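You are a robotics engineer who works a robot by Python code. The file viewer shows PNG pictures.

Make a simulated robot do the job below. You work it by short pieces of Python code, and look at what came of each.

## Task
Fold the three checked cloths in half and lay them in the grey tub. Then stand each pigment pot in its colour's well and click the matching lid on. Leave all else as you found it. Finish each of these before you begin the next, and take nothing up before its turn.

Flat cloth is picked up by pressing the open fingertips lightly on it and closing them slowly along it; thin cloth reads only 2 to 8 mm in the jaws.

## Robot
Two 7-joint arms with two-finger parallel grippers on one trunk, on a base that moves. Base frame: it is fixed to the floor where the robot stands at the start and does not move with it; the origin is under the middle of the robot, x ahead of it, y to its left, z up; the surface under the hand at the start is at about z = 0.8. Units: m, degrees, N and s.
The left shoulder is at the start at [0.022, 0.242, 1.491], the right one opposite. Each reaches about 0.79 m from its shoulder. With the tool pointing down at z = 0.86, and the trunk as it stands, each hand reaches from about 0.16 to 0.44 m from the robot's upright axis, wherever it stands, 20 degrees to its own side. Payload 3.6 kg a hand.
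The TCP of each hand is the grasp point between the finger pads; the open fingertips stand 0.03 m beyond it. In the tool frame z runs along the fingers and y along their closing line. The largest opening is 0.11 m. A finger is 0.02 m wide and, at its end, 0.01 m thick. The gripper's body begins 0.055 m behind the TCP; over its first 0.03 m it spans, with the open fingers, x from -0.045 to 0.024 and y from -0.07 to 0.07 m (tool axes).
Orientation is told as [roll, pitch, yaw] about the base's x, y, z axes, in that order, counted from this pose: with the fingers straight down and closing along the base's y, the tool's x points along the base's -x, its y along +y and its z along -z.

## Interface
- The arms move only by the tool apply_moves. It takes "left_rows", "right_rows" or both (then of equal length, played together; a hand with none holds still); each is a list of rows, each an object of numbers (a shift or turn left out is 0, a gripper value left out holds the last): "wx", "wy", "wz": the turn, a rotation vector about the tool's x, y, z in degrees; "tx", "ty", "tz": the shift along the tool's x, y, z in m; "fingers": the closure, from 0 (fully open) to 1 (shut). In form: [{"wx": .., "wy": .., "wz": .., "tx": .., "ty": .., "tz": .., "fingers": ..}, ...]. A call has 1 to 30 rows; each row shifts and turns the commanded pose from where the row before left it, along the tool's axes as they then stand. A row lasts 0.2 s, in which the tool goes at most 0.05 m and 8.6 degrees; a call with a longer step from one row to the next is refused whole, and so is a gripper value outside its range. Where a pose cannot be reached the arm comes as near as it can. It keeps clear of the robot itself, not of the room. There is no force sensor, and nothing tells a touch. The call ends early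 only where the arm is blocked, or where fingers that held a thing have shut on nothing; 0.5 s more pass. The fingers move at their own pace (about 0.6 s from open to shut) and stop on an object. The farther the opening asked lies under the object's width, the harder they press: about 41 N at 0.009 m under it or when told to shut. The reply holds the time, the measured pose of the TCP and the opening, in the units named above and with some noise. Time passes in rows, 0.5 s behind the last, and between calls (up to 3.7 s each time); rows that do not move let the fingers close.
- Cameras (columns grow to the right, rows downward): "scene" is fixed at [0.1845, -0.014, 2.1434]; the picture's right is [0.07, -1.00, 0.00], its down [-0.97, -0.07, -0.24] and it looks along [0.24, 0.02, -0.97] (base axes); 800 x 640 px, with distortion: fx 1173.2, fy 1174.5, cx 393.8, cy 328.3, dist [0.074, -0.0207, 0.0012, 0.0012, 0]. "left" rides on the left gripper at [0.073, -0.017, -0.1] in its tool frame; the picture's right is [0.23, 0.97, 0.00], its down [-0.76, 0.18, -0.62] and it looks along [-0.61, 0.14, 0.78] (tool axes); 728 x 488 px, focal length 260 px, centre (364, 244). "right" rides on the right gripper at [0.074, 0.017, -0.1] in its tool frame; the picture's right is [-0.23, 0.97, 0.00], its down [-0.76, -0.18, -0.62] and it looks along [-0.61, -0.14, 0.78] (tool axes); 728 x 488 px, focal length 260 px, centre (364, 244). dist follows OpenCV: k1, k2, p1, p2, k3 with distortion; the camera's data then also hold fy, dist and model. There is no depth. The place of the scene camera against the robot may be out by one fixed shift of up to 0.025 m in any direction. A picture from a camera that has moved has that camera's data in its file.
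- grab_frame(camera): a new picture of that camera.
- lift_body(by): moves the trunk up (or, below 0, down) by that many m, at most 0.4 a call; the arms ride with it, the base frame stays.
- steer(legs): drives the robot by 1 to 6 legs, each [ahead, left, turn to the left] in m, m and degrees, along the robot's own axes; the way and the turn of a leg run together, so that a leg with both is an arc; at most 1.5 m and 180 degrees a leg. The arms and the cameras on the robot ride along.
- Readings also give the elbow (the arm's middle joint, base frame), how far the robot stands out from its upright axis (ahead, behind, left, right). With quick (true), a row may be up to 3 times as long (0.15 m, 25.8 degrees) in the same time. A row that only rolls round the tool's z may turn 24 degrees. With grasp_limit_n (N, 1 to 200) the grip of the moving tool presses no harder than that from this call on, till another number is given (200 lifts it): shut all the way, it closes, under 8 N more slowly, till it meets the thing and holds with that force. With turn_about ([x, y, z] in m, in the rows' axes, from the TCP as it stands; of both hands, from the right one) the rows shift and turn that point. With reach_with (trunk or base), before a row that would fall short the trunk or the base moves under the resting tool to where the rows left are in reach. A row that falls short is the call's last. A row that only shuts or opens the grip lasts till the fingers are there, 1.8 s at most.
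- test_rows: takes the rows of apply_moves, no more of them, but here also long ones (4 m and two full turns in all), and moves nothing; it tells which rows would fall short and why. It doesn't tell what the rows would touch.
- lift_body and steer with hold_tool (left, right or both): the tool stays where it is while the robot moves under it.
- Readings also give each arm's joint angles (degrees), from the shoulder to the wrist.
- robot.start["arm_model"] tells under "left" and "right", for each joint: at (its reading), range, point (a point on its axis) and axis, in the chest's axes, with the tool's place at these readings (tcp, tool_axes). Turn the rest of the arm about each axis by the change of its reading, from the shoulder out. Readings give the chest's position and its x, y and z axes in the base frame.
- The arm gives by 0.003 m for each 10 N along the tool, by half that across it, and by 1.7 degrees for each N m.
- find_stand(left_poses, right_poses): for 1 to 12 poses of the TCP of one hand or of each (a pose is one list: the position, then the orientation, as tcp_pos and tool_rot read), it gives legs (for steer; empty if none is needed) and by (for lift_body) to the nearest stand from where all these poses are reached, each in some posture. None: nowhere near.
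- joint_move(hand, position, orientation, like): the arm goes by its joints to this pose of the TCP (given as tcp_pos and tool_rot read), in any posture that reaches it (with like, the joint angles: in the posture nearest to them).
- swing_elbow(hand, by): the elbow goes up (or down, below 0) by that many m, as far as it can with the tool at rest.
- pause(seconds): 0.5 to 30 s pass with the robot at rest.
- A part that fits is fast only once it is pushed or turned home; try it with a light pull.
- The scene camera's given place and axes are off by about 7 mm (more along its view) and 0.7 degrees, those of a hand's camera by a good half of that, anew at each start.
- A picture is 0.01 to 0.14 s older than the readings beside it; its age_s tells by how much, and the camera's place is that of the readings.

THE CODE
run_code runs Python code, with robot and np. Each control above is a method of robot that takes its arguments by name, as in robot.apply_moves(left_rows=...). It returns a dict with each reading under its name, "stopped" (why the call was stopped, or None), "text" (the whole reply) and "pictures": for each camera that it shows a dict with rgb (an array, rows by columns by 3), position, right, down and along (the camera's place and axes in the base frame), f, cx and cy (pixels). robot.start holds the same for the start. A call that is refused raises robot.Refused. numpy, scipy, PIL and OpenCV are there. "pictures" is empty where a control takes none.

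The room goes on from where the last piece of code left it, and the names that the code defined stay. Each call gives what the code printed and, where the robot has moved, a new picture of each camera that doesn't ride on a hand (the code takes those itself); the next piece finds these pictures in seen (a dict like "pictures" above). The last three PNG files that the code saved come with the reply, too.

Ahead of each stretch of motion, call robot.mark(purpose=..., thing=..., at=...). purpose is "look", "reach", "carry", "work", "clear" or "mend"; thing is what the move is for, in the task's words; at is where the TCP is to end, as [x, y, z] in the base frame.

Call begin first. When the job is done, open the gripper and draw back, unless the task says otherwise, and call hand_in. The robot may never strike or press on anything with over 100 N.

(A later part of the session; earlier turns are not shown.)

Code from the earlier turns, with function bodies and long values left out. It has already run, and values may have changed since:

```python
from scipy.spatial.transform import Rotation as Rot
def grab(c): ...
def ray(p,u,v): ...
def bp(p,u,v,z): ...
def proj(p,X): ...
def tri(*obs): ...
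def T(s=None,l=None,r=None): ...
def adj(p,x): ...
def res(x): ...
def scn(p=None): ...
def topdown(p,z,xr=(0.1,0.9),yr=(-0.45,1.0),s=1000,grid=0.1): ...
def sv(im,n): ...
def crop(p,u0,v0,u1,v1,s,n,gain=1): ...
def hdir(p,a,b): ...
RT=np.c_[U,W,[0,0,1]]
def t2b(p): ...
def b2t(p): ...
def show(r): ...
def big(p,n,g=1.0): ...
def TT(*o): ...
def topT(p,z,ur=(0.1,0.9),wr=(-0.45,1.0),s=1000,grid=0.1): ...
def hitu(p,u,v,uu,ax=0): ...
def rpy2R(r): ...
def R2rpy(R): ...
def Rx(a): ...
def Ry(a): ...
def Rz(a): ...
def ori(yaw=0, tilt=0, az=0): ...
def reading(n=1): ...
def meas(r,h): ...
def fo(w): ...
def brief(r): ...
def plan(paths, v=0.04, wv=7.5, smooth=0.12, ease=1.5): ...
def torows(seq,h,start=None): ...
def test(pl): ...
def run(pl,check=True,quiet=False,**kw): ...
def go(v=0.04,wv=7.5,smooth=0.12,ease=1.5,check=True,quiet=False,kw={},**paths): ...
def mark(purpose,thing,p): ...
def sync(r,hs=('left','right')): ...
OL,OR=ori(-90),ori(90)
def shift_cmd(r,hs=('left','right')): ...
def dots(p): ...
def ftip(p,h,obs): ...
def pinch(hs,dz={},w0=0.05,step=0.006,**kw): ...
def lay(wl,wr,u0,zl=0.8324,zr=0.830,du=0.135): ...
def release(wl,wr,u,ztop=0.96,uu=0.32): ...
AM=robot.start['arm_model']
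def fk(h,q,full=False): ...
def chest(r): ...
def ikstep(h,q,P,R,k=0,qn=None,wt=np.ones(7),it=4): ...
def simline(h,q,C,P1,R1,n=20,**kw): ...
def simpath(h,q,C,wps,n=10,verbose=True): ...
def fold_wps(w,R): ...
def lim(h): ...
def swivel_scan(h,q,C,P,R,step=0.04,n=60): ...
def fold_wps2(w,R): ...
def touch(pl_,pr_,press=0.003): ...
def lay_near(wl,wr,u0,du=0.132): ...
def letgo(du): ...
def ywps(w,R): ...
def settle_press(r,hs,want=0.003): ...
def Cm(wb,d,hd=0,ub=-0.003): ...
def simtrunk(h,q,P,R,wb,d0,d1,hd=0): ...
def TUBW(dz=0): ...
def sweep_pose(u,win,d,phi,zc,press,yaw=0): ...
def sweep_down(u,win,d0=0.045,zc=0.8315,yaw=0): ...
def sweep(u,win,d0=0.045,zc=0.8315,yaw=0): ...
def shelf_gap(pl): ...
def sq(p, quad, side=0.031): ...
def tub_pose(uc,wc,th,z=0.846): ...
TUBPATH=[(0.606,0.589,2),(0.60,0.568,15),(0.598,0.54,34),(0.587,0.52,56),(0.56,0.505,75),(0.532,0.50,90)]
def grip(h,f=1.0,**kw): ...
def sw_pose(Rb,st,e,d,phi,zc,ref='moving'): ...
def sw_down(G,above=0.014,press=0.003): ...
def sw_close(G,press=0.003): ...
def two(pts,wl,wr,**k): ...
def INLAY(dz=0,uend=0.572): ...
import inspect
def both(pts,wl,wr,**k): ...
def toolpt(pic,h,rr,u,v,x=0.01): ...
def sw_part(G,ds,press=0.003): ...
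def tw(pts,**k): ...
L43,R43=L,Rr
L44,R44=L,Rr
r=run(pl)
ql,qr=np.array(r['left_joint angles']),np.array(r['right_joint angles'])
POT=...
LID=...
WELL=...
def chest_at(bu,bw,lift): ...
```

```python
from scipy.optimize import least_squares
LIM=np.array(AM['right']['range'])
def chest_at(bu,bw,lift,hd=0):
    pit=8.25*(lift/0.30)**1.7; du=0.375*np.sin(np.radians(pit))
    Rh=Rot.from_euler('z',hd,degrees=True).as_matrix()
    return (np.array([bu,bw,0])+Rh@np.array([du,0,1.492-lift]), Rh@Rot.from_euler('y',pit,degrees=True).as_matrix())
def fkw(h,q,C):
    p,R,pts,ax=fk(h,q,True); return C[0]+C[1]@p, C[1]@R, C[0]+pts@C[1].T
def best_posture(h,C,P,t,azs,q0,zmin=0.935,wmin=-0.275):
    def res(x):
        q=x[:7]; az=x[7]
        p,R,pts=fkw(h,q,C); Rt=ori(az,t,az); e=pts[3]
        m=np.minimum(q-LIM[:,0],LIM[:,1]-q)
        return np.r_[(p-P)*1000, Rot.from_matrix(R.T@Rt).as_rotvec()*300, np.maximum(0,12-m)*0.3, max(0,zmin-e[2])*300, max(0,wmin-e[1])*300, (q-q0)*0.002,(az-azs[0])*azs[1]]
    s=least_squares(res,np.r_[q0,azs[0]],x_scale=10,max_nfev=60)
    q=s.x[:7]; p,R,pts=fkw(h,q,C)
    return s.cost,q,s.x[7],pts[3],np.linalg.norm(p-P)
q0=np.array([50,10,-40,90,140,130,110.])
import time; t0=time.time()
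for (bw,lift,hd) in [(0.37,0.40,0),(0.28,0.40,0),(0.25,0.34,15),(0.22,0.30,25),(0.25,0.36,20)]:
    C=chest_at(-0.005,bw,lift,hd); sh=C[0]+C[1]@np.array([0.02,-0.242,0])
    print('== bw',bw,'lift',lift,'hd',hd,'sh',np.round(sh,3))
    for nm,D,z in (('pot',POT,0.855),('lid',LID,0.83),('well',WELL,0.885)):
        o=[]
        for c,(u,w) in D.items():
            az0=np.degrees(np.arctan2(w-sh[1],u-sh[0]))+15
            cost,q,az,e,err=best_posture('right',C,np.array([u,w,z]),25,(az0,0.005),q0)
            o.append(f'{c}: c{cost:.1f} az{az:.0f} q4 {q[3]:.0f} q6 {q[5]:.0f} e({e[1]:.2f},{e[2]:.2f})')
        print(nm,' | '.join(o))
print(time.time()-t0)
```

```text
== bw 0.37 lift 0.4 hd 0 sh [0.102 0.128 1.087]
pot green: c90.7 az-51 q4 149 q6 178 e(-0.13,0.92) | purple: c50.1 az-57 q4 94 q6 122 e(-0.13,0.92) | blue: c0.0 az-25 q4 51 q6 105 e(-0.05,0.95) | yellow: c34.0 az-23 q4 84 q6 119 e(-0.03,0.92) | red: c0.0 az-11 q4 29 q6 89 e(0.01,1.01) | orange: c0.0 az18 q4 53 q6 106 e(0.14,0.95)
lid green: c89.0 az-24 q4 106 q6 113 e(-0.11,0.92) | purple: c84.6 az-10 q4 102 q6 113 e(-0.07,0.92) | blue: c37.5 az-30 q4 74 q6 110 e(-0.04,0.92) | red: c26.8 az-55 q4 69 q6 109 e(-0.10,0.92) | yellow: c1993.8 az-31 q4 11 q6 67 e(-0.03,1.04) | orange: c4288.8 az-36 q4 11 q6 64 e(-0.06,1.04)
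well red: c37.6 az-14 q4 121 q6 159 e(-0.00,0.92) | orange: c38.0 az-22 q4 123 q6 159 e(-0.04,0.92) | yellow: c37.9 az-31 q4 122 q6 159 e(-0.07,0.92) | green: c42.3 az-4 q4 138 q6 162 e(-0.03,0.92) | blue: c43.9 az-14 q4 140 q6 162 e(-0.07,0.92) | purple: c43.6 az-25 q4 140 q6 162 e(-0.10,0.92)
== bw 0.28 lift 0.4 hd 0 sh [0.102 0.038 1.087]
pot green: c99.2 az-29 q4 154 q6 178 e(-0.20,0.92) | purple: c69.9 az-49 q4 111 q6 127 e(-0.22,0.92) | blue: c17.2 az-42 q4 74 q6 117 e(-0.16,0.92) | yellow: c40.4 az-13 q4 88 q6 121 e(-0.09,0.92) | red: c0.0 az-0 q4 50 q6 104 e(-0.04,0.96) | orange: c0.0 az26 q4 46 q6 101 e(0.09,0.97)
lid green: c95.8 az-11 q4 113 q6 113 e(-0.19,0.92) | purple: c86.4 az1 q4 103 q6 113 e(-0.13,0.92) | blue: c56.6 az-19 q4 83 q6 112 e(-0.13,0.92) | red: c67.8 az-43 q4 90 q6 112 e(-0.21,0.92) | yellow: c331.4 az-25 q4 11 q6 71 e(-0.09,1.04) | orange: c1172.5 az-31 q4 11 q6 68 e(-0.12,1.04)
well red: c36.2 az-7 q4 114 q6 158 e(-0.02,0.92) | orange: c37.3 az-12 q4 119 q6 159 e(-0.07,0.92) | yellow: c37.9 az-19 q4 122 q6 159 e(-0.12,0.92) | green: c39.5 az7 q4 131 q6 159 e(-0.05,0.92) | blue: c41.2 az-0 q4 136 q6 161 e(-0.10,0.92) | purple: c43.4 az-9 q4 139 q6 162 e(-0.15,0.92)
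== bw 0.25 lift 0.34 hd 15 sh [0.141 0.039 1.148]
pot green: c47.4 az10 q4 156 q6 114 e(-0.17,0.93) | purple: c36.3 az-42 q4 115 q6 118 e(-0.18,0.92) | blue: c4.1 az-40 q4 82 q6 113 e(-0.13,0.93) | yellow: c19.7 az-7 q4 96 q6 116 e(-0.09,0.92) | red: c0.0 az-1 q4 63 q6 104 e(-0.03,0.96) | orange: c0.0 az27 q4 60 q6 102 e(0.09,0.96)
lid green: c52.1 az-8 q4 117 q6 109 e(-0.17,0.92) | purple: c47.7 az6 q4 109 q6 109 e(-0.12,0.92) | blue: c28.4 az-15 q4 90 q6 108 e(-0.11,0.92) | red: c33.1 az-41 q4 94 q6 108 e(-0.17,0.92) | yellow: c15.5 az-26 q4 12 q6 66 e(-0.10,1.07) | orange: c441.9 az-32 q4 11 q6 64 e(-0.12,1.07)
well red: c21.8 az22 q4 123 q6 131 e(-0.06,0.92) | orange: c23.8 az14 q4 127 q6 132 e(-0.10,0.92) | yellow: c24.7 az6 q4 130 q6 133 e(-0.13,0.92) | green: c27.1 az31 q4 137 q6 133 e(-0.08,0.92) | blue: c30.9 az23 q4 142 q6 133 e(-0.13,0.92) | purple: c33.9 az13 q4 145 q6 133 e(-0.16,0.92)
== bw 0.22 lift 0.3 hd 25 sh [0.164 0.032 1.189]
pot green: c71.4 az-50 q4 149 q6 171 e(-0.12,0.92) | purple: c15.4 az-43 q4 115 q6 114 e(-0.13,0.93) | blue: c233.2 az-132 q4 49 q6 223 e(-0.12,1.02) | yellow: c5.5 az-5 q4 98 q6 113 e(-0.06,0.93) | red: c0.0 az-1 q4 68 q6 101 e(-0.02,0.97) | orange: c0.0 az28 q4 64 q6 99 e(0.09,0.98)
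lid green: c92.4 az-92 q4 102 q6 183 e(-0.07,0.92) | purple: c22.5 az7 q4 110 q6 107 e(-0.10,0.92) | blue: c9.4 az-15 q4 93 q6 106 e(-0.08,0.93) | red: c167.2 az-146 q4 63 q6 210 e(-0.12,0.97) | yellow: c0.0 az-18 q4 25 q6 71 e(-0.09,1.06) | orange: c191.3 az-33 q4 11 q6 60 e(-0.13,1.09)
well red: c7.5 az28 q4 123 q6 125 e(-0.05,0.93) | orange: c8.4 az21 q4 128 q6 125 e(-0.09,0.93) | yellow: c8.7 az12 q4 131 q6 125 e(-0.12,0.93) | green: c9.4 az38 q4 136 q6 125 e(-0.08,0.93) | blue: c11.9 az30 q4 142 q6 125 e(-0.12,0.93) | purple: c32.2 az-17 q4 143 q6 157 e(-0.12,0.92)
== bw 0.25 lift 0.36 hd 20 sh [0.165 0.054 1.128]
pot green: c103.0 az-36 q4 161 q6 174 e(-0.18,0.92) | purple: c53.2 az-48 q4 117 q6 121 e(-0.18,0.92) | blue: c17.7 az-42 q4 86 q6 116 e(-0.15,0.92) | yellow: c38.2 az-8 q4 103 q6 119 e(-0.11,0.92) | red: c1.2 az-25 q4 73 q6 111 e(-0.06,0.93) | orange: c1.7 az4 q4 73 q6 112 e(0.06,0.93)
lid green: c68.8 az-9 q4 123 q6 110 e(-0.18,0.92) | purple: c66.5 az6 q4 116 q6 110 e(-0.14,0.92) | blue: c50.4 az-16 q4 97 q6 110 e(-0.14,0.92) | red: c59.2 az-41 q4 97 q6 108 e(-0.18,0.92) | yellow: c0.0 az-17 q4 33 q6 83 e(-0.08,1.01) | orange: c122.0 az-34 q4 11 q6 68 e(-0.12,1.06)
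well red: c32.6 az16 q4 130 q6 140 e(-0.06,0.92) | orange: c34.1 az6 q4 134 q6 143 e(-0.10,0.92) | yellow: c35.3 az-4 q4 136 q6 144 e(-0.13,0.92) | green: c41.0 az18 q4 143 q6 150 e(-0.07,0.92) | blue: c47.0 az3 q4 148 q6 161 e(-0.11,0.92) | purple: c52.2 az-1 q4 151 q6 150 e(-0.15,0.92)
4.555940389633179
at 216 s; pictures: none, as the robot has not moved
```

```python
def wristc(p,R): return p-0.19*R[:,2]
def swiv(h,q,C):
    p,R,pts=fkw(h,q,C); sh=pts[1]; e=pts[3]; wc=wristc(p,R)
    a=(wc-sh)/np.linalg.norm(wc-sh); d=np.array([0,0,-1.0]); d=d-a*(d@a); d/=np.linalg.norm(d)
    o=np.cross(d,a)*(1 if h=='right' else -1)   # outward
    v=e-sh; return np.degrees(np.arctan2(v@o,v@d))
def iks(h,C,P,Rt,sw,q0,it=30):
    q=np.array(q0,float)
    for i in range(it):
        p,R,pts,ax=fk(h,q,True); p=C[0]+C[1]@p; R=C[1]@R; pts=C[0]+pts@C[1].T; ax=ax@C[1].T
        s0=swiv(h,q,C)
        e=np.r_[P-p,Rot.from_matrix(Rt@R.T).as_rotvec()*0.2,np.radians((sw-s0+180)%360-180)*0.15]
        if np.linalg.norm(e)<2e-4: return q,True
        J=np.zeros((7,7)); J[:3]=np.cross(ax,p-pts).T; J[3:6]=ax.T*0.2
        for k in range(4):
            dq=q.copy(); dq[k]+=0.5; J[6,k]=((swiv(h,dq,C)-s0+180)%360-180)/0.5*0.15
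        d=J.T@np.linalg.solve(J@J.T+1e-5*np.eye(7),e); d=np.degrees(d); d*=min(1,20/np.abs(d).max())
        q=q+d; q[3]=max(q[3],4)
    return q,False
print(swiv('right',qr,chest(r)),swiv('left',ql,chest(r)))
def survey(bw,lift,hd,t=25,h='right',items=None,bu=-0.005):
    C=chest_at(bu,bw,lift,hd); sh=C[0]+C[1]@np.array([0.02,-0.242 if h=='right' else 0.242,0])
    print('== bw',bw,'lift',lift,'hd',hd,'sh',np.round(sh,3))
    for nm,D,z in items or (('pot',POT,0.855),('lid',LID,0.83),('well',WELL,0.89)):
        o=[]
        for c,(u,w) in D.items():
            az0=np.degrees(np.arctan2(w-sh[1],u-sh[0])); best=None
            for sw in (45,60,75,90):
                az=az0+20
                q,ok=iks(h,C,np.array([u,w,z]),ori(az,t,az),sw,[50,10,-40,90,140,130,110.])
                if not ok:
                    az=az0; q,ok=iks(h,C,np.array([u,w,z]),ori(az,t,az),sw,[70,10,-40,40,140,90,110.])
                if not ok: continue
                e=fkw(h,q,C)[2][3]; m=np.minimum(q-LIM[:,0],LIM[:,1]-q)
                if e[2]>0.93 and e[1]>-0.28 and m.min()>3: best=f'sw{sw} az{az:.0f} q4 {q[3]:.0f} q6 {q[5]:.0f} e({e[1]:.2f},{e[2]:.2f})';break
                if best is None: best=f'XX sw{sw} q4 {q[3]:.0f} q6 {q[5]:.0f} j{m.argmin()+1} e({e[1]:.2f},{e[2]:.2f})'
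            o.append(f'{c}: {best}')
        print(nm,' | '.join(o))
t0=time.time()
for a in [(0.37,0.40,0),(0.25,0.40,0),(0.20,0.30,25),(0.12,0.30,20)]: survey(*a)
print(time.time()-t0)
```

```text
35.3572722919885 50.97273390889729
== bw 0.37 lift 0.4 hd 0 sh [0.102 0.128 1.087]
pot green: XX sw45 q4 150 q6 138 j5 e(-0.08,0.86) | purple: XX sw45 q4 93 q6 112 j5 e(-0.13,0.92) | blue: XX sw45 q4 50 q6 92 j5 e(-0.11,0.99) | yellow: XX sw45 q4 83 q6 107 j5 e(-0.06,0.93) | red: XX sw45 q4 23 q6 81 j5 e(-0.02,1.03) | orange: XX sw45 q4 51 q6 93 j5 e(0.06,0.98)
lid green: XX sw45 q4 104 q6 113 j5 e(-0.10,0.89) | purple: XX sw45 q4 100 q6 111 j5 e(-0.06,0.90) | blue: XX sw45 q4 73 q6 99 j5 e(-0.08,0.94) | red: XX sw45 q4 68 q6 97 j5 e(-0.13,0.94) | yellow: None | orange: None
well red: XX sw45 q4 122 q6 132 j5 e(-0.02,0.90) | orange: XX sw45 q4 124 q6 133 j5 e(-0.05,0.90) | yellow: XX sw45 q4 123 q6 133 j5 e(-0.08,0.90) | green: XX sw45 q4 138 q6 141 j5 e(-0.04,0.88) | blue: XX sw45 q4 140 q6 142 j5 e(-0.07,0.88) | purple: XX sw45 q4 139 q6 142 j5 e(-0.09,0.88)
== bw 0.25 lift 0.4 hd 0 sh [0.102 0.008 1.087]
pot green: XX sw45 q4 155 q6 139 j4 e(-0.20,0.85) | purple: XX sw45 q4 115 q6 122 j5 e(-0.23,0.89) | blue: XX sw45 q4 78 q6 105 j5 e(-0.22,0.94) | yellow: XX sw45 q4 87 q6 109 j5 e(-0.14,0.93) | red: XX sw45 q4 52 q6 93 j5 e(-0.13,0.98) | orange: XX sw45 q4 39 q6 88 j5 e(0.02,1.01)
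lid green: XX sw45 q4 113 q6 117 j5 e(-0.19,0.88) | purple: XX sw45 q4 102 q6 112 j5 e(-0.14,0.89) | blue: XX sw45 q4 84 q6 104 j5 e(-0.17,0.92) | red: XX sw45 q4 94 q6 108 j5 e(-0.23,0.90) | yellow: None | orange: None
well red: XX sw45 q4 113 q6 127 j5 e(-0.07,0.91) | orange: XX sw45 q4 118 q6 130 j5 e(-0.11,0.90) | yellow: XX sw45 q4 122 q6 132 j5 e(-0.15,0.90) | green: XX sw45 q4 128 q6 135 j5 e(-0.08,0.89) | blue: XX sw45 q4 134 q6 139 j5 e(-0.12,0.89) | purple: XX sw45 q4 138 q6 141 j5 e(-0.16,0.88)
== bw 0.2 lift 0.3 hd 25 sh [0.164 0.012 1.189]
pot green: XX sw45 q4 153 q6 101 j4 e(-0.16,0.96) | purple: XX sw45 q4 117 q6 104 j5 e(-0.18,0.95) | blue: XX sw45 q4 87 q6 94 j5 e(-0.21,0.98) | yellow: XX sw45 q4 97 q6 98 j5 e(-0.15,0.97) | red: XX sw45 q4 69 q6 87 j5 e(-0.15,1.01) | orange: XX sw45 q4 61 q6 84 j5 e(-0.02,1.02)
lid green: XX sw45 q4 118 q6 100 j5 e(-0.18,0.94) | purple: XX sw45 q4 108 q6 97 j5 e(-0.15,0.95) | blue: XX sw45 q4 92 q6 93 j5 e(-0.17,0.96) | red: XX sw45 q4 97 q6 94 j5 e(-0.20,0.96) | yellow: XX sw45 q4 30 q6 69 j5 e(-0.15,1.06) | orange: None
well red: XX sw45 q4 121 q6 112 j5 e(-0.10,0.96) | orange: XX sw45 q4 126 q6 114 j5 e(-0.13,0.95) | yellow: XX sw45 q4 130 q6 115 j5 e(-0.16,0.95) | green: XX sw45 q4 133 q6 115 j5 e(-0.11,0.95) | blue: XX sw45 q4 140 q6 116 j5 e(-0.15,0.95) | purple: XX sw45 q4 144 q6 117 j5 e(-0.18,0.94)
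== bw 0.12 lift 0.3 hd 20 sh [ 0.147 -0.082  1.189]
pot green: XX sw45 q4 148 q6 105 j5 e(-0.28,0.95) | purple: XX sw45 q4 126 q6 106 j5 e(-0.27,0.94) | blue: XX sw45 q4 95 q6 97 j5 e(-0.29,0.97) | yellow: XX sw45 q4 91 q6 96 j5 e(-0.20,0.98) | red: XX sw45 q4 68 q6 87 j5 e(-0.21,1.01) | orange: XX sw45 q4 34 q6 73 j5 e(-0.02,1.06)
lid green: XX sw45 q4 116 q6 99 j5 e(-0.26,0.94) | purple: XX sw45 q4 100 q6 95 j5 e(-0.20,0.95) | blue: XX sw45 q4 91 q6 92 j5 e(-0.23,0.97) | red: XX sw45 q4 107 q6 97 j5 e(-0.28,0.95) | yellow: XX sw45 q4 44 q6 74 j5 e(-0.23,1.03) | orange: XX sw45 q4 32 q6 70 j5 e(-0.24,1.05)
well red: XX sw45 q4 105 q6 106 j5 e(-0.12,0.97) | orange: XX sw45 q4 114 q6 110 j5 e(-0.16,0.96) | yellow: XX sw45 q4 120 q6 112 j5 e(-0.20,0.96) | green: XX sw45 q4 118 q6 111 j5 e(-0.13,0.96) | blue: XX sw45 q4 127 q6 114 j5 e(-0.18,0.95) | purple: XX sw45 q4 134 q6 115 j5 e(-0.22,0.95)
3.2074086666107178
at 216 s; pictures: none, as the robot has not moved
```

```python
def scan(C,P,t,azs,h='right',sws=(10,20,30,40,50,60,75),zmin=0.895,wmin=-0.28):
    out={}
    for az in azs:
        g=[]
        q=np.array([50,0,-30,90,140,120,120.])
        for sw in sws:
            q1,ok=iks(h,C,np.array(P),ori(az,t,az),sw,q)
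            if not ok: continue
            q=q1; e=fkw(h,q,C)[2][3]; m=np.minimum(q-LIM[:,0],LIM[:,1]-q)
            g.append((sw,'ok' if (e[2]>zmin and e[1]>wmin and m.min()>1) else ('z' if e[2]<=zmin else 'w' if e[1]<=wmin else f'j{m.argmin()+1}')))
        out[az]=' '.join(f'{a}{b}' if b!='ok' else f'[{a}]' for a,b in g)
    return out
C=chest_at(-0.005,0.13,0.30,20)
for nm,P,ts,azs in [('well purple',(0.435,0.086,0.89),(0,12,25),(-20,10,40,70)),('well red',(0.51,0.21,0.89),(0,25),(-20,10,40,70)),('pot green',(0.352,0.015,0.855),(0,12),(-20,10,40,70)),('pot purple',(0.452,-0.263,0.855),(0,12),(-50,-20,10,40)),('lid red',(0.521,-0.298,0.83),(0,12),(-50,-20,10,40)),('lid orange',(0.731,-0.335,0.83),(30,35),(-57,-40,-20))]:
    for t in ts:
        print(nm,'t',t)
        for k,v in scan(C,P,t,azs).items(): print('    az',k,v)
```

```text
well purple t 0
    az -20 50j6 60j6 75j6
    az 10 50j6 60j6 75j6
    az 40 50j5 60j5 75j5
    az 70 50j5 60j5 75j5
well purple t 12
    az -20 50j6 60j6 75j6
    az 10 40j7 50j7 60j7 75j7
    az 40 [30] [40] 50j5 60j5 75j5
    az 70 [30] 40j5 50j5 60j5 75j5
well purple t 25
    az -20 60j7 75j7
    az 10 10z 20z [30] 40j7 50j7 60j7 75j7
    az 40 10z 20z [30] 40j5 50j5 60j5 75j7
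    az 70 10z 20z 30j5 40j5 50j5 60j5 75j5
well red t 0
    az -20 20j6 30j7 40j7 50j7 60j7 75j7
    az 10 20j6 [30] 40j7 50j7 60j7 75j5
    az 40 20j6 [30] 40j5 50j5 60j5 75j5
    az 70 20j6 [30] 40j5 50j5 60j5 75j5
well red t 25
    az -20 10j7 20j7 30j7 40j7 50j7 60j7 75j7
    az 10 [10] 20j7 30j7 40j7 50j7 60j7 75j7
    az 40 [10] [20] [30] 40j5 50j5 60j5 75j5
    az 70 [10] 20j5 30j5 40j5 50j5 60j5 75j5
pot green t 0
    az -20 40j6 50j6 60j6 75j6
    az 10 40j6 50j6 60j6 75j6
    az 40 40j6 50j6 60j6 75j6
    az 70 40j6 50j5 60j5 75j5
pot green t 12
    az -20 40j6 50j6 60j6 75j6
    az 10 10z 20z 30j6 40j6 50j6 60j6 75w
    az 40 10z 20z 30j4 40j4 50j5 60w 75w
    az 70 10z 20z [30] 40j5 50j5 60w 75w
pot purple t 0
    az -50 30j6 40j6 50w 60w 75w
    az -20 30j6 [40] 50w 60w 75w
    az 10 30j6 [40] 50w 60w 75w
    az 40 30j6 [40] 50w 60w 75w
pot purple t 12
    az -50 10z [20] [30] 40j7 50w 60w 75w
    az -20 10z [20] [30] 40j5 50w 60w 75w
    az 10 10z [20] [30] 40j5 50w 60w 75w
    az 40 [20] 30j5 40j5 50w 60w 75w
lid red t 0
    az -50 [10] [20] [30] 40j7 50w 60w 75w
    az -20 [10] [20] [30] 40j5 50w 60w 75w
    az 10 [10] [20] [30] 40j5 50w 60w 75w
    az 40 [10] [20] [30] 40j5 50w 60w 75w
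lid red t 12
    az -50 [10] [20] 30j7 40j7 50w 60w 75w
    az -20 [10] [20] [30] 40j5 50w 60w 75w
    az 10 [10] [20] 30j5 40j5 50w 60w 75w
    az 40 [10] [20] 30j5 40j5 50w 60w 75w
lid orange t 30
    az -57 10j7 20j7 30j7 40j7 50j7 60j7 75j7
    az -40 10j7 20j7 30j7 40j7 50j7 60j7 75j5
    az -20 10j5 20j5 30j5 40j5 50j5 60j5 75j5
lid orange t 35
    az -57 10j7 20j7 30j7 40j7 50j7 60j7 75j7
    az -40 10j7 20j7 30j7 40j7 50j7 60j7 75j7
    az -20 10j5 20j5 30j5 40j5 50j5 60j5 75j5
at 216 s; pictures: none, as the robot has not moved
```

```python
QB=np.array([50,5,-35,95,80,-120,70.])
def feas(C,P,t,az,h='right',sws=(20,30,40,50,60),zmin=0.905,wmin=-0.275,q0=QB):
    g=[]; q=q0.copy(); info=None
    for sw in sws:
        q1,ok=iks(h,C,np.array(P),ori(az,t,az),sw,q)
        if not ok or q1[5]>0: 
            q1,ok=iks(h,C,np.array(P),ori(az,t,az),sw,[70,5,-35,40,70,-80,70.])
            if not ok or q1[5]>0: continue
        q=q1; e=fkw(h,q,C)[2][3]; m=np.minimum(q-LIM[:,0],LIM[:,1]-q)
        if e[2]>zmin and e[1]>wmin and m.min()>4 and q[3]>20: g.append(sw); info=q
    return g,info
t0=time.time()
for bw,lift,hd in [(0.15,0.30,15),(0.16,0.34,10),(0.15,0.38,0),(0.10,0.30,12)]:
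    C=chest_at(-0.005,bw,lift,hd); sh=C[0]+C[1]@np.array([0.02,-0.242,0])
    print('== bw',bw,'lift',lift,'hd',hd,'sh',np.round(sh,3))
    for nm,D,z in (('pot',POT,0.855),('lid',LID,0.83),('well',WELL,0.89)):
        for c,(u,w) in D.items():
            az0=np.degrees(np.arctan2(w-sh[1],u-sh[0])); o=[]
            for t in (10,20,30,38):
                az=az0+(10 if u<0.7 else 0)
                if nm=='lid' and c=='orange': az=-55
                g,q=feas(C,(u,w,z),t,az)
                o.append(f't{t}:'+(f'{g[0]}-{g[-1]} q4={q[3]:.0f}' if g else '--'))
            print('  ',nm,c,f'az{az:.0f}',' | '.join(o))
print(time.time()-t0)
```

```text
== bw 0.15 lift 0.3 hd 15 sh [ 0.129 -0.065  1.189]
   pot green az30 t10:-- | t20:-- | t30:-- | t38:--
   pot purple az-22 t10:20-40 q4=114 | t20:30-40 q4=120 | t30:30-50 q4=124 | t38:40-50 q4=126
   pot blue az-13 t10:20-50 q4=77 | t20:20-40 q4=86 | t30:20-40 q4=93 | t38:20-40 q4=97
   pot yellow az18 t10:20-60 q4=74 | t20:20-60 q4=84 | t30:20-60 q4=91 | t38:20-60 q4=95
   pot red az-5 t10:20-60 q4=39 | t20:20-60 q4=56 | t30:20-60 q4=67 | t38:20-60 q4=73
   pot orange az21 t10:-- | t20:-- | t30:20-60 q4=40 | t38:20-60 q4=51
   lid green az9 t10:20-60 q4=104 | t20:30-60 q4=110 | t30:30-50 q4=115 | t38:40-50 q4=117
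   lid purple az24 t10:20-60 q4=87 | t20:20-60 q4=95 | t30:20-60 q4=100 | t38:30-60 q4=104
   lid blue az7 t10:20-60 q4=74 | t20:20-60 q4=83 | t30:20-60 q4=90 | t38:20-60 q4=93
   lid red az-21 t10:20-40 q4=92 | t20:20-40 q4=99 | t30:30-40 q4=105 | t38:30-50 q4=108
   lid yellow az-18 t10:-- | t20:-- | t30:20-60 q4=41 | t38:20-60 q4=51
   lid orange az-55 t10:-- | t20:-- | t30:-- | t38:--
   well red az46 t10:20-60 q4=94 | t20:20-60 q4=102 | t30:20-60 q4=108 | t38:20-60 q4=112
   well orange az39 t10:20-60 q4=103 | t20:20-60 q4=110 | t30:20-60 q4=116 | t38:30-60 q4=119
   well yellow az31 t10:30-60 q4=110 | t20:20-60 q4=116 | t30:30-60 q4=122 | t38:30-60 q4=125
   well green az52 t10:30-60 q4=109 | t20:20-60 q4=116 | t30:30-60 q4=121 | t38:30-60 q4=124
   well blue az45 t10:30-60 q4=118 | t20:30-60 q4=124 | t30:30-60 q4=129 | t38:30-60 q4=132
   well purple az36 t10:40-60 q4=125 | t20:30-60 q4=131 | t30:30-60 q4=135 | t38:30-60 q4=138
== bw 0.16 lift 0.34 hd 10 sh [ 0.122 -0.063  1.148]
   pot green az29 t10:-- | t20:-- | t30:-- | t38:--
   pot purple az-21 t10:40-40 q4=116 | t20:40-40 q4=122 | t30:-- | t38:50-50 q4=130
   pot blue az-13 t10:20-40 q4=78 | t20:20-40 q4=87 | t30:30-40 q4=95 | t38:40-40 q4=99
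   pot yellow az18 t10:20-60 q4=76 | t20:20-60 q4=85 | t30:30-60 q4=93 | t38:40-60 q4=97
   pot red az-5 t10:20-60 q4=40 | t20:20-60 q4=58 | t30:20-60 q4=69 | t38:20-60 q4=76
   pot orange az21 t10:-- | t20:-- | t30:20-60 q4=43 | t38:20-60 q4=54
   lid green az9 t10:40-60 q4=107 | t20:40-60 q4=113 | t30:50-50 q4=118 | t38:50-50 q4=121
   lid purple az24 t10:20-60 q4=89 | t20:30-60 q4=97 | t30:40-60 q4=103 | t38:50-60 q4=107
   lid blue az7 t10:20-60 q4=76 | t20:20-60 q4=85 | t30:30-60 q4=92 | t38:40-60 q4=97
   lid red az-20 t10:30-40 q4=94 | t20:40-40 q4=102 | t30:40-40 q4=108 | t38:--
   lid yellow az-18 t10:-- | t20:-- | t30:20-60 q4=45 | t38:20-60 q4=55
   lid orange az-55 t10:-- | t20:-- | t30:-- | t38:20-60 q4=30
   well red az45 t10:30-60 q4=95 | t20:20-60 q4=103 | t30:30-60 q4=110 | t38:40-60 q4=114
   well orange az38 t10:40-60 q4=104 | t20:30-60 q4=112 | t30:40-60 q4=118 | t38:40-60 q4=121
   well yellow az31 t10:40-60 q4=111 | t20:40-60 q4=118 | t30:40-60 q4=123 | t38:50-60 q4=127
   well green az51 t10:40-60 q4=110 | t20:40-60 q4=117 | t30:40-60 q4=123 | t38:50-60 q4=127
   well blue az44 t10:40-60 q4=119 | t20:40-60 q4=126 | t30:50-60 q4=131 | t38:50-60 q4=135
   well purple az35 t10:50-60 q4=126 | t20:40-60 q4=133 | t30:50-60 q4=138 | t38:--
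== bw 0.15 lift 0.38 hd 0 sh [ 0.095 -0.092  1.108]
   pot green az33 t10:-- | t20:-- | t30:-- | t38:--
   pot purple az-16 t10:-- | t20:-- | t30:-- | t38:--
   pot blue az-9 t10:20-40 q4=75 | t20:30-30 q4=85 | t30:-- | t38:--
   pot yellow az20 t10:20-60 q4=66 | t20:20-60 q4=78 | t30:40-60 q4=86 | t38:40-60 q4=92
   pot red az-3 t10:-- | t20:20-60 q4=48 | t30:20-60 q4=62 | t38:20-60 q4=70
   pot orange az22 t10:-- | t20:-- | t30:-- | t38:20-60 q4=37
   lid green az13 t10:50-60 q4=102 | t20:50-50 q4=110 | t30:-- | t38:--
   lid purple az26 t10:30-60 q4=82 | t20:40-60 q4=91 | t30:50-60 q4=98 | t38:50-60 q4=103
   lid blue az10 t10:20-60 q4=70 | t20:30-60 q4=80 | t30:40-60 q4=88 | t38:50-60 q4=93
   lid red az-16 t10:-- | t20:-- | t30:-- | t38:--
   lid yellow az-14 t10:-- | t20:-- | t30:20-60 q4=39 | t38:20-60 q4=51
   lid orange az-55 t10:-- | t20:-- | t30:-- | t38:--
   well red az46 t10:30-60 q4=85 | t20:30-60 q4=94 | t30:40-60 q4=102 | t38:50-60 q4=107
   well orange az40 t10:40-60 q4=95 | t20:40-60 q4=104 | t30:50-60 q4=111 | t38:50-60 q4=115
   well yellow az33 t10:40-60 q4=103 | t20:40-60 q4=111 | t30:50-60 q4=117 | t38:50-60 q4=122
   well green az52 t10:40-60 q4=102 | t20:40-60 q4=109 | t30:50-60 q4=116 | t38:50-60 q4=121
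   well blue az45 t10:50-60 q4=112 | t20:50-60 q4=119 | t30:50-60 q4=125 | t38:50-60 q4=129
   well purple az38 t10:50-60 q4=120 | t20:50-60 q4=126 | t30:50-60 q4=132 | t38:60-60 q4=136
== bw 0.1 lift 0.3 hd 12 sh [ 0.117 -0.121  1.189]
   pot green az40 t10:30-50 q4=136 | t20:-- | t30:-- | t38:--
   pot purple az-13 t10:30-30 q4=117 | t20:30-30 q4=123 | t30:30-30 q4=127 | t38:--
   pot blue az-7 t10:20-30 q4=80 | t20:20-30 q4=88 | t30:20-30 q4=95 | t38:20-30 q4=99
   pot yellow az24 t10:20-60 q4=66 | t20:20-60 q4=77 | t30:20-60 q4=84 | t38:20-60 q4=89
   pot red az0 t10:20-60 q4=31 | t20:20-60 q4=52 | t30:20-60 q4=64 | t38:20-60 q4=70
   pot orange az25 t10:-- | t20:-- | t30:-- | t38:20-60 q4=25
   lid green az17 t10:20-50 q4=101 | t20:30-40 q4=107 | t30:30-40 q4=112 | t38:40-40 q4=115
   lid purple az30 t10:20-60 q4=79 | t20:20-60 q4=87 | t30:20-60 q4=93 | t38:20-60 q4=97
   lid blue az13 t10:20-60 q4=70 | t20:20-60 q4=79 | t30:20-50 q4=86 | t38:20-50 q4=90
   lid red az-14 t10:20-20 q4=96 | t20:20-30 q4=103 | t30:30-30 q4=108 | t38:30-30 q4=111
   lid yellow az-12 t10:-- | t20:-- | t30:20-60 q4=43 | t38:20-60 q4=53
   lid orange az-55 t10:-- | t20:-- | t30:-- | t38:20-60 q4=26
   well red az50 t10:20-60 q4=81 | t20:20-60 q4=90 | t30:20-60 q4=97 | t38:20-60 q4=101
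   well orange az44 t10:20-60 q4=92 | t20:20-60 q4=100 | t30:20-60 q4=107 | t38:20-60 q4=110
   well yellow az38 t10:20-60 q4=101 | t20:20-60 q4=108 | t30:20-60 q4=114 | t38:30-60 q4=117
   well green az56 t10:20-60 q4=97 | t20:20-60 q4=104 | t30:20-60 q4=110 | t38:30-60 q4=114
   well blue az50 t10:20-60 q4=108 | t20:20-60 q4=115 | t30:30-60 q4=120 | t38:30-60 q4=123
   well purple az43 t10:30-60 q4=117 | t20:30-60 q4=123 | t30:30-60 q4=128 | t38:30-50 q4=131
16.374280214309692
at 216 s; pictures: none, as the robot has not moved
```

```python
C=chest(r)
for P in [(0.352,0.015,0.855),(0.352,0.015,0.93),(0.37,0.02,0.96),(0.435,0.212,0.89),(0.435,0.212,0.858)]:
    for t,az in [(12,-10),(12,20),(20,-10),(20,20)]:
        g,q=feas(C,P,t,az,sws=(20,30,40,50,60,70))
        print(P,t,az,g,None if q is None else np.round(q))
q1,ok=iks('right',C,np.array([0.37,0.02,0.96]),ori(5,18,5),50,QB); print(ok,np.round(q1))
for s in np.linspace(0,1,11):
    p,R,pts=fkw('right',qr+(q1-qr)*s,C); print(np.round(p,3),np.round(R[:,2],2),np.round(pts[3],3))
```

```text
(0.352, 0.015, 0.855) 12 -10 [30, 40, 50, 60, 70] [  -1.   60.   -8.  130.   81. -107.   81.]
(0.352, 0.015, 0.855) 12 20 [30, 40, 50, 60, 70] [  -4.   59.   -3.  128.   85. -101.   44.]
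(0.352, 0.015, 0.855) 20 -10 [30, 40, 50, 60, 70] [ -9.  58.  -4. 134.  68. -99.  78.]
(0.352, 0.015, 0.855) 20 20 [30, 40, 50, 60, 70] [-14.  57.   6. 130.  77. -90.  37.]
(0.352, 0.015, 0.93) 12 -10 [50, 60, 70] [   5.   65.   -2.  136.   99. -119.   91.]
(0.352, 0.015, 0.93) 12 20 [40, 50, 60, 70] [  -0.   65.    5.  134.  102. -112.   54.]
(0.352, 0.015, 0.93) 20 -10 [] None
(0.352, 0.015, 0.93) 20 20 [30, 40, 50, 60, 70] [ -13.   63.   16.  137.   93. -101.   46.]
(0.37, 0.02, 0.96) 12 -10 [50, 60, 70] [  19.   68.  -10.  134.  107. -123.   96.]
(0.37, 0.02, 0.96) 12 20 [50, 60, 70] [  13.   68.   -3.  132.  109. -116.   59.]
(0.37, 0.02, 0.96) 20 -10 [40, 50, 60, 70] [   8.   67.   -2.  139.   95. -116.   93.]
(0.37, 0.02, 0.96) 20 20 [40, 50, 60, 70] [  -2.   67.   10.  136.  100. -104.   51.]
(0.435, 0.212, 0.89) 12 -10 [40, 50, 60, 70] [  63.   40.  -71.  118.   92. -119.  121.]
(0.435, 0.212, 0.89) 12 20 [30, 40, 50, 60, 70] [  61.   43.  -68.  119.   90. -110.   84.]
(0.435, 0.212, 0.89) 20 -10 [30, 40, 50, 60, 70] [  61.   40.  -72.  123.   82. -118.  123.]
(0.435, 0.212, 0.89) 20 20 [30, 40, 50, 60, 70] [  57.   45.  -67.  124.   79. -103.   82.]
(0.435, 0.212, 0.858) 12 -10 [30, 40, 50, 60, 70] [  59.   39.  -72.  116.   85. -113.  117.]
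(0.435, 0.212, 0.858) 12 20 [30, 40, 50, 60, 70] [  57.   42.  -69.  116.   84. -105.   80.]
(0.435, 0.212, 0.858) 20 -10 [30, 40, 50, 60, 70] [  58.   40.  -74.  120.   75. -113.  120.]
(0.435, 0.212, 0.858) 20 20 [30, 40, 50, 60, 70] [ 53.  45. -69. 121.  73. -98.  79.]
True [   8.   50.    9.  137.  108. -138.   79.]
[0.469 0.417 0.935] [ 0.34 -0.   -0.94] [0.302 0.178 0.987]
[0.555 0.366 0.968] [ 0.71 -0.01 -0.71] [0.288 0.147 0.968]
[0.608 0.311 1.027] [ 0.94 -0.02 -0.34] [0.272 0.115 0.953]
[0.621 0.266 1.097] [1.   0.02 0.07] [0.252 0.084 0.942]
[0.597 0.243 1.156] [0.89 0.18 0.41] [0.23  0.052 0.934]
[0.547 0.245 1.183] [0.69 0.44 0.57] [0.206 0.022 0.932]
[0.492 0.258 1.167] [0.49 0.74 0.46] [ 0.182 -0.008  0.934]
[0.443 0.257 1.11 ] [0.34 0.93 0.11] [ 0.158 -0.036  0.942]
[0.409 0.219 1.033] [ 0.27  0.89 -0.37] [ 0.135 -0.062  0.954]
[0.386 0.135 0.972] [ 0.27  0.56 -0.78] [ 0.114 -0.086  0.971]
[0.37 0.02 0.96] [ 0.31  0.03 -0.95] [ 0.096 -0.108  0.992]
at 216 s; pictures: none, as the robot has not moved
```

```python
Pg=np.array([0.365,0.015,0.955]); Rg=ori(10,14,10)
q1,ok=iks('right',C,Pg,Rg,55,QB); print(ok,np.round(q1))
pos=[float(x) for x in t2b(Pg)]; rpy=[float(x) for x in R2rpy(RT@Rg)]
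print(pos,rpy,np.round(RT.T@rpy2R(rpy)-Rg,4).max(), np.round(b2t(np.array(pos)),4))
mark('clear','pink checked cloth',Pg)
try:
    r=robot.joint_move(hand='right',position=pos,orientation=rpy,like=[float(x) for x in q1])
    sync(r,('right',)); brief(r); print(r['stopped'])
    Rr=grab('right'); R47=Rr; big(Rr,'r')
except robot.Refused as e: print('refused',e)
```

```text
True [   8.   54.    7.  135.  111. -135.   74.]
[0.361705486789693, 0.05117754220584663, 0.955] [-1.5902773407317584e-15, -13.999999999999995, 15.699999999999998] -0.0 [0.365 0.015 0.955]
left p [0.4696 0.5845 0.9359] err mm [-0.4 -0.5 -0.1] rot err 0.3 w 0.0309 elb [0.241 0.792 0.996] q [44.6, 37.8, -39.2, 121.5, 90.2, -133.6, 9.9]
right p [0.3644 0.0145 0.9544] err mm [0. 0. 0.] rot err 0.0 w 0.0296 elb [ 0.091 -0.139  1.035] q [6.5, 59.7, 5.7, 134.7, 107.3, -125.7, 70.6]
t 221.5 base [-0.0032  0.3691] hd -0.4 chest [0.0488 0.374  1.1927] pitch 8.2 out [0.51, 0.28, 0.49, 0.59]
None
at 221 s; pictures: scene, r.png
```

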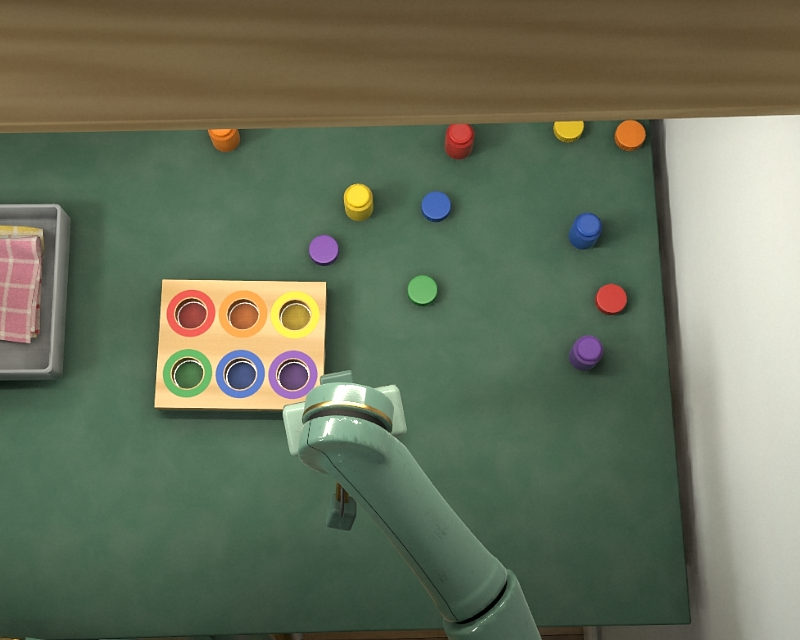

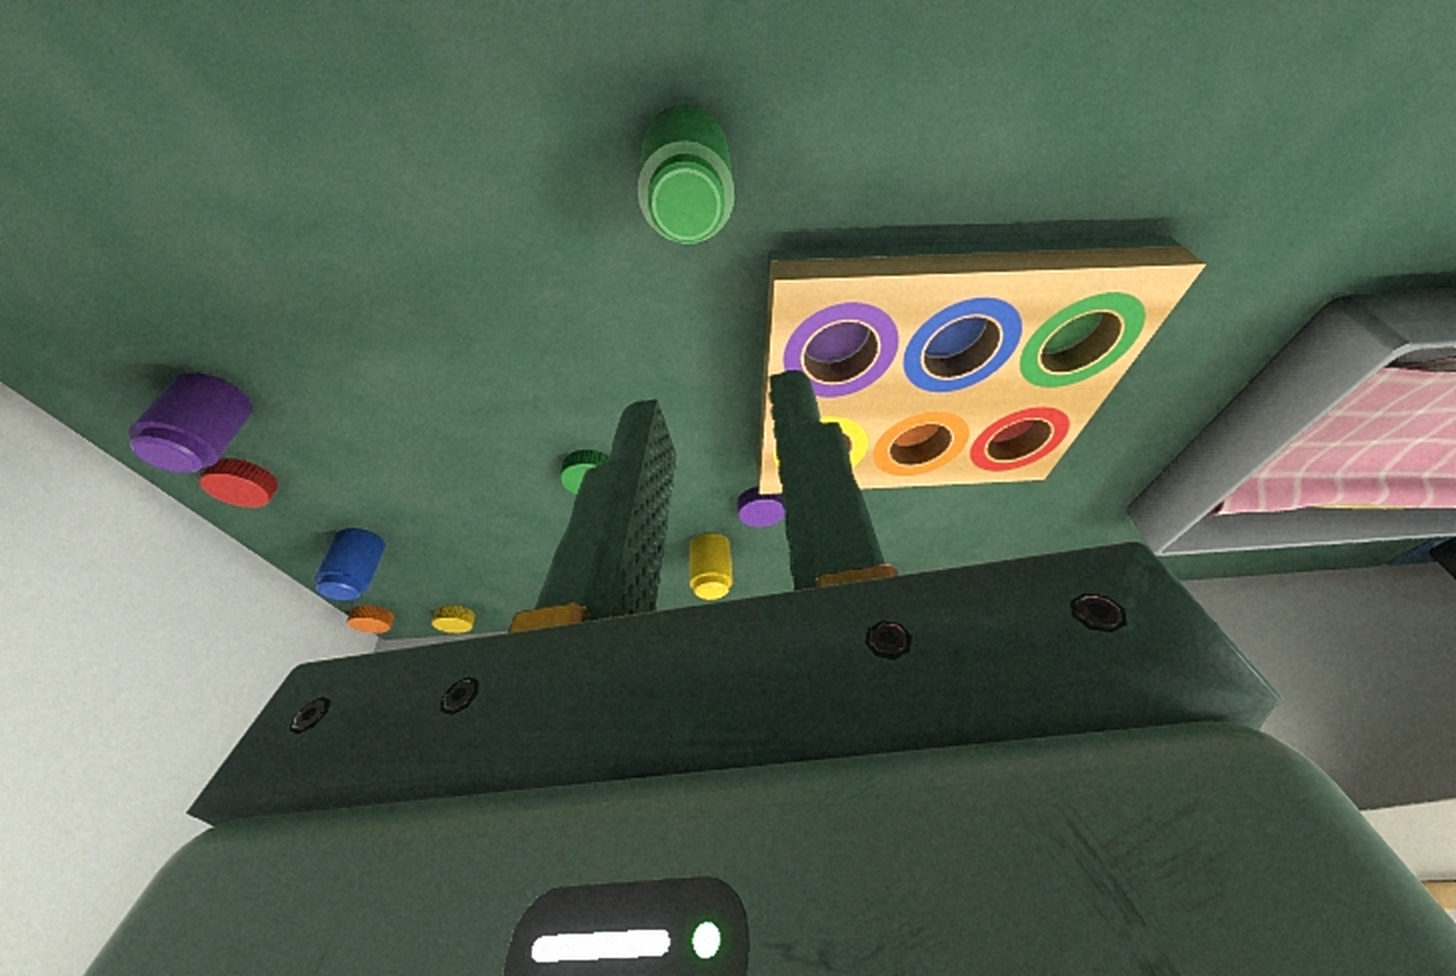

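```python
f28=fo(0.028)
mark('reach','grey tub',(0.535,0.3505,0.849))
r=go(left=[((0.495,0.46,0.93),ori(-45,10),f28),((0.533,0.356,0.90),ori(-2),f28),((0.535,0.3505,0.878),ori(0),f28)],v=0.04,wv=8)
L=grab('left'); crop(L,150,60,580,330,3,'l',1.2)
a=topT(L,0.845,(0.42,0.66),(0.28,0.46),2500,0.02); sv(a,'t')
```

```text
left p [0.5348 0.3498 0.8777] err mm [-0.2 -0.7 -0.3] rot err 0.2 w 0.0279 elb [0.34  0.563 1.043] q [66.9, -5.0, -58.3, 59.5, 88.1, -123.0, 94.6]
right p [0.3647 0.0143 0.9552] err mm [ 0.3 -0.1  0.8] rot err 0.0 w 0.0296 elb [ 0.092 -0.139  1.035] q [6.7, 59.9, 5.6, 134.7, 107.5, -125.6, 70.6]
t 224.7 base [-0.0031  0.3692] hd -0.4 chest [0.0488 0.3739 1.1926] pitch 8.2 out [0.59, 0.28, 0.3, 0.59]
at 225 s; pictures: scene, l.png, t.png
```

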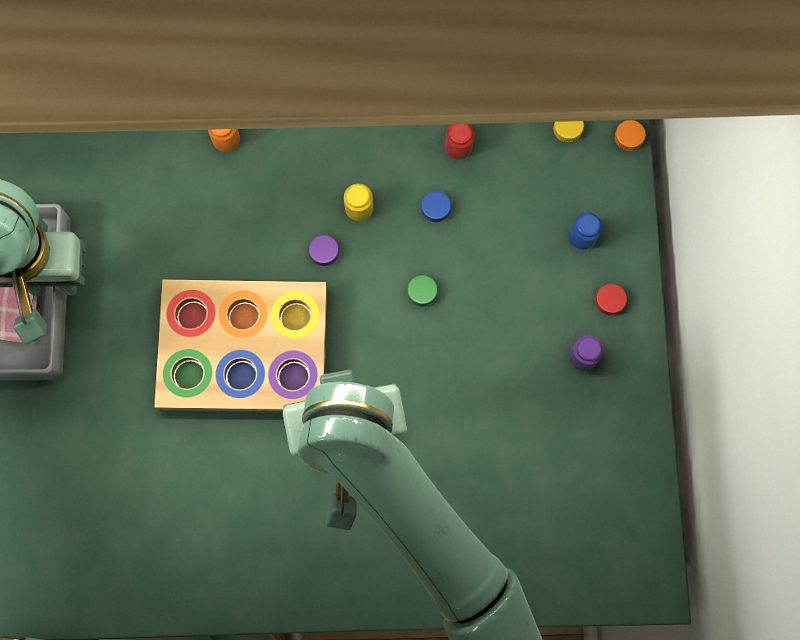

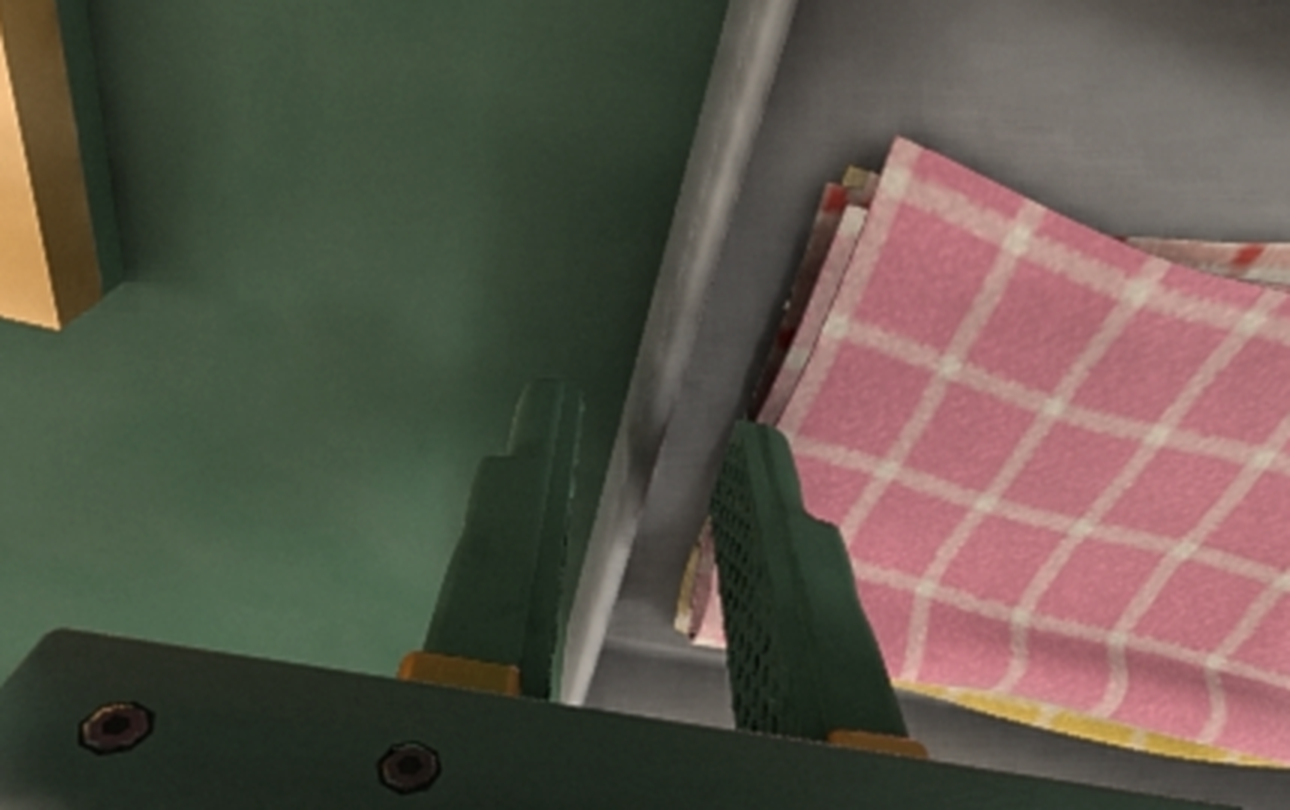

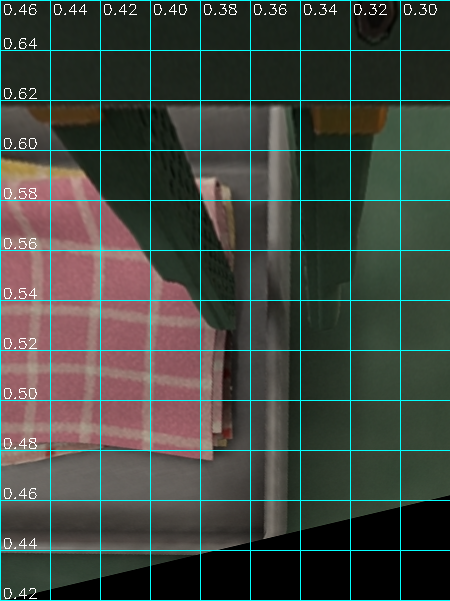

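```python
r=go(left=[((0.535,0.3502,0.849),ori(0),f28)],v=0.02,quiet=True)
r=grip('left',1.0); 
if 0.002<r['left_width']<0.009:
    mark('carry','grey tub',(0.479,0.591,0.849))
    wps=[(*tub_pose(*t,z=0.849)[:2],1.0) for t in TUBPATH[::-1][1:]]+[((0.479,0.591,0.849),OL,1.0)]
    pl=plan({'left':wps},v=0.017,wv=5)
    r=run(pl)
L=grab('left'); big(L,'l',1.3)
```

```text
left p [0.5347 0.3497 0.8486] err mm [-0.3 -0.5 -0.4] rot err 0.1 w 0.0048 elb [0.334 0.559 1.034] q [64.9, -5.7, -59.2, 56.2, 83.2, -117.0, 89.5]
right p [0.3648 0.0144 0.9551] err mm [ 0.4 -0.   0.7] rot err 0.0 w 0.0296 elb [ 0.092 -0.139  1.035] q [6.7, 59.9, 5.6, 134.7, 107.5, -125.6, 70.6]
t 226.2 base [-0.0031  0.3692] hd -0.4 chest [0.0489 0.3739 1.1925] pitch 8.2 out [0.59, 0.28, 0.3, 0.59]
left p [0.4792 0.59   0.8492] err mm [ 0.2 -1.   0.2] rot err 0.1 w 0.0048 elb [0.259 0.774 0.998] q [48.6, 34.5, -47.6, 98.2, 97.3, -127.4, 0.0]
right p [0.3647 0.0147 0.9553] err mm [0.2 0.2 0.9] rot err 0.0 w 0.0296 elb [ 0.092 -0.139  1.035] q [6.7, 59.9, 5.6, 134.7, 107.5, -125.6, 70.7]
t 231.0 base [-0.0031  0.3692] hd -0.4 chest [0.0486 0.3741 1.1923] pitch 8.2 out [0.54, 0.28, 0.48, 0.59]
at 231 s; pictures: scene, l.png
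```

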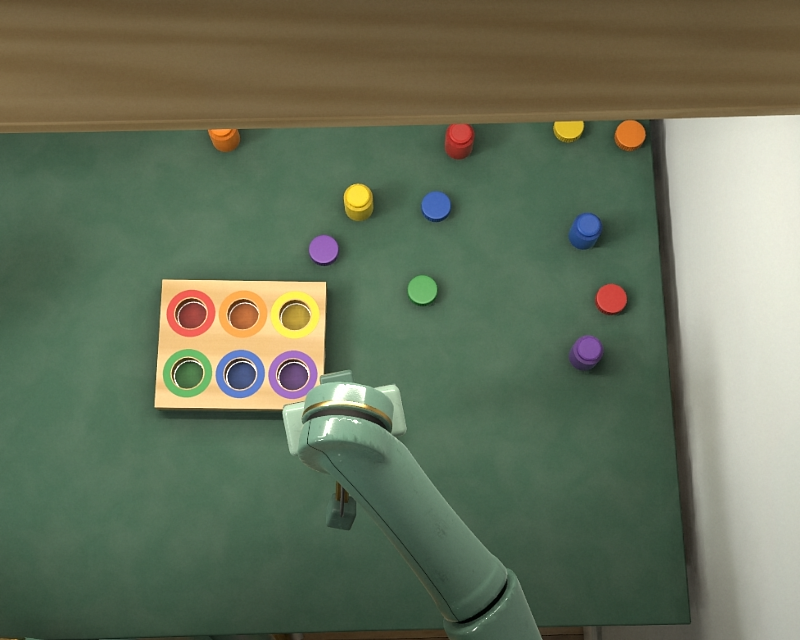

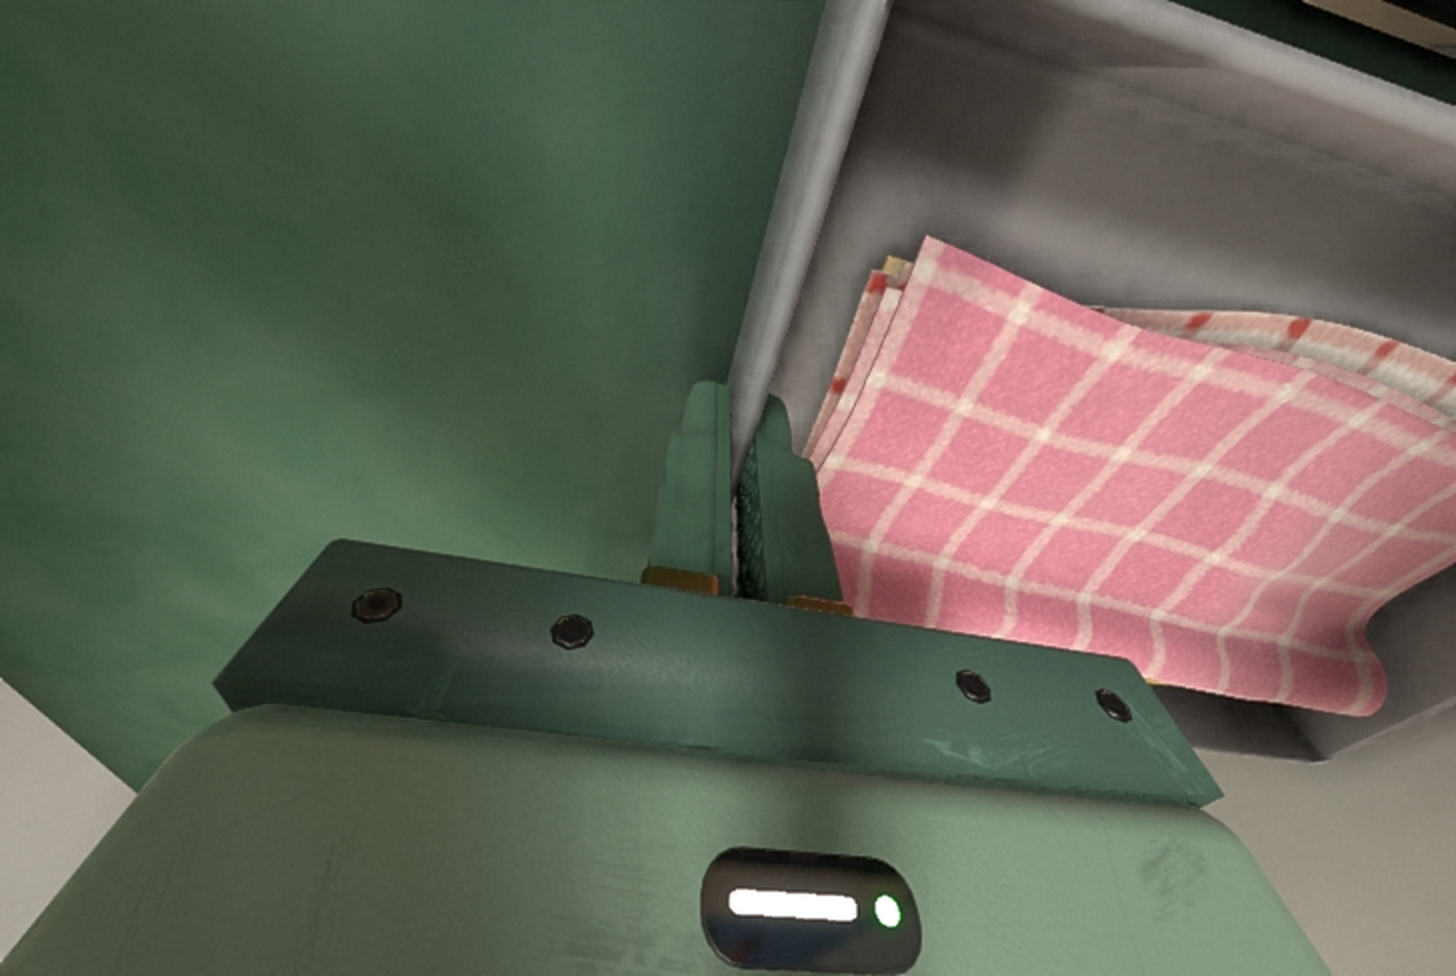

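```python
mark('clear','grey tub',(0.465,0.54,0.97))
r=grip('left',f28,quiet=True) if 'quiet' in inspect.signature(run).parameters else None
pl=plan({'left':[((0.479,0.591,0.895),OL,f28),((0.465,0.54,0.97),ori(-90,12),fo(0.05))]},v=0.035)
print(shelf_gap(pl))
r=run(pl)
L=grab('left'); L48=L; big(L,'l',1.3)
sv(topT(L,0.845,(0.44,0.82),(0.45,0.74),2000,0.02),'t')
```

```text
((np.float64(0.056111464325705976), array([0.479 , 0.591 , 1.0492])), np.float64(0.09913144798708048))
left p [0.4646 0.5388 0.9702] err mm [-0.4 -1.2  0.2] rot err 0.4 w 0.0507 elb [0.3   0.781 1.059] q [64.9, 36.4, -56.4, 116.7, 110.1, -136.7, 26.3]
right p [0.3648 0.0144 0.9551] err mm [ 0.4 -0.   0.7] rot err 0.1 w 0.0296 elb [ 0.092 -0.139  1.035] q [6.7, 59.8, 5.6, 134.6, 107.4, -125.7, 70.6]
t 233.7 base [-0.0031  0.3692] hd -0.4 chest [0.0487 0.374  1.193 ] pitch 8.2 out [0.51, 0.28, 0.48, 0.59]
at 234 s; pictures: scene, l.png, t.png
```

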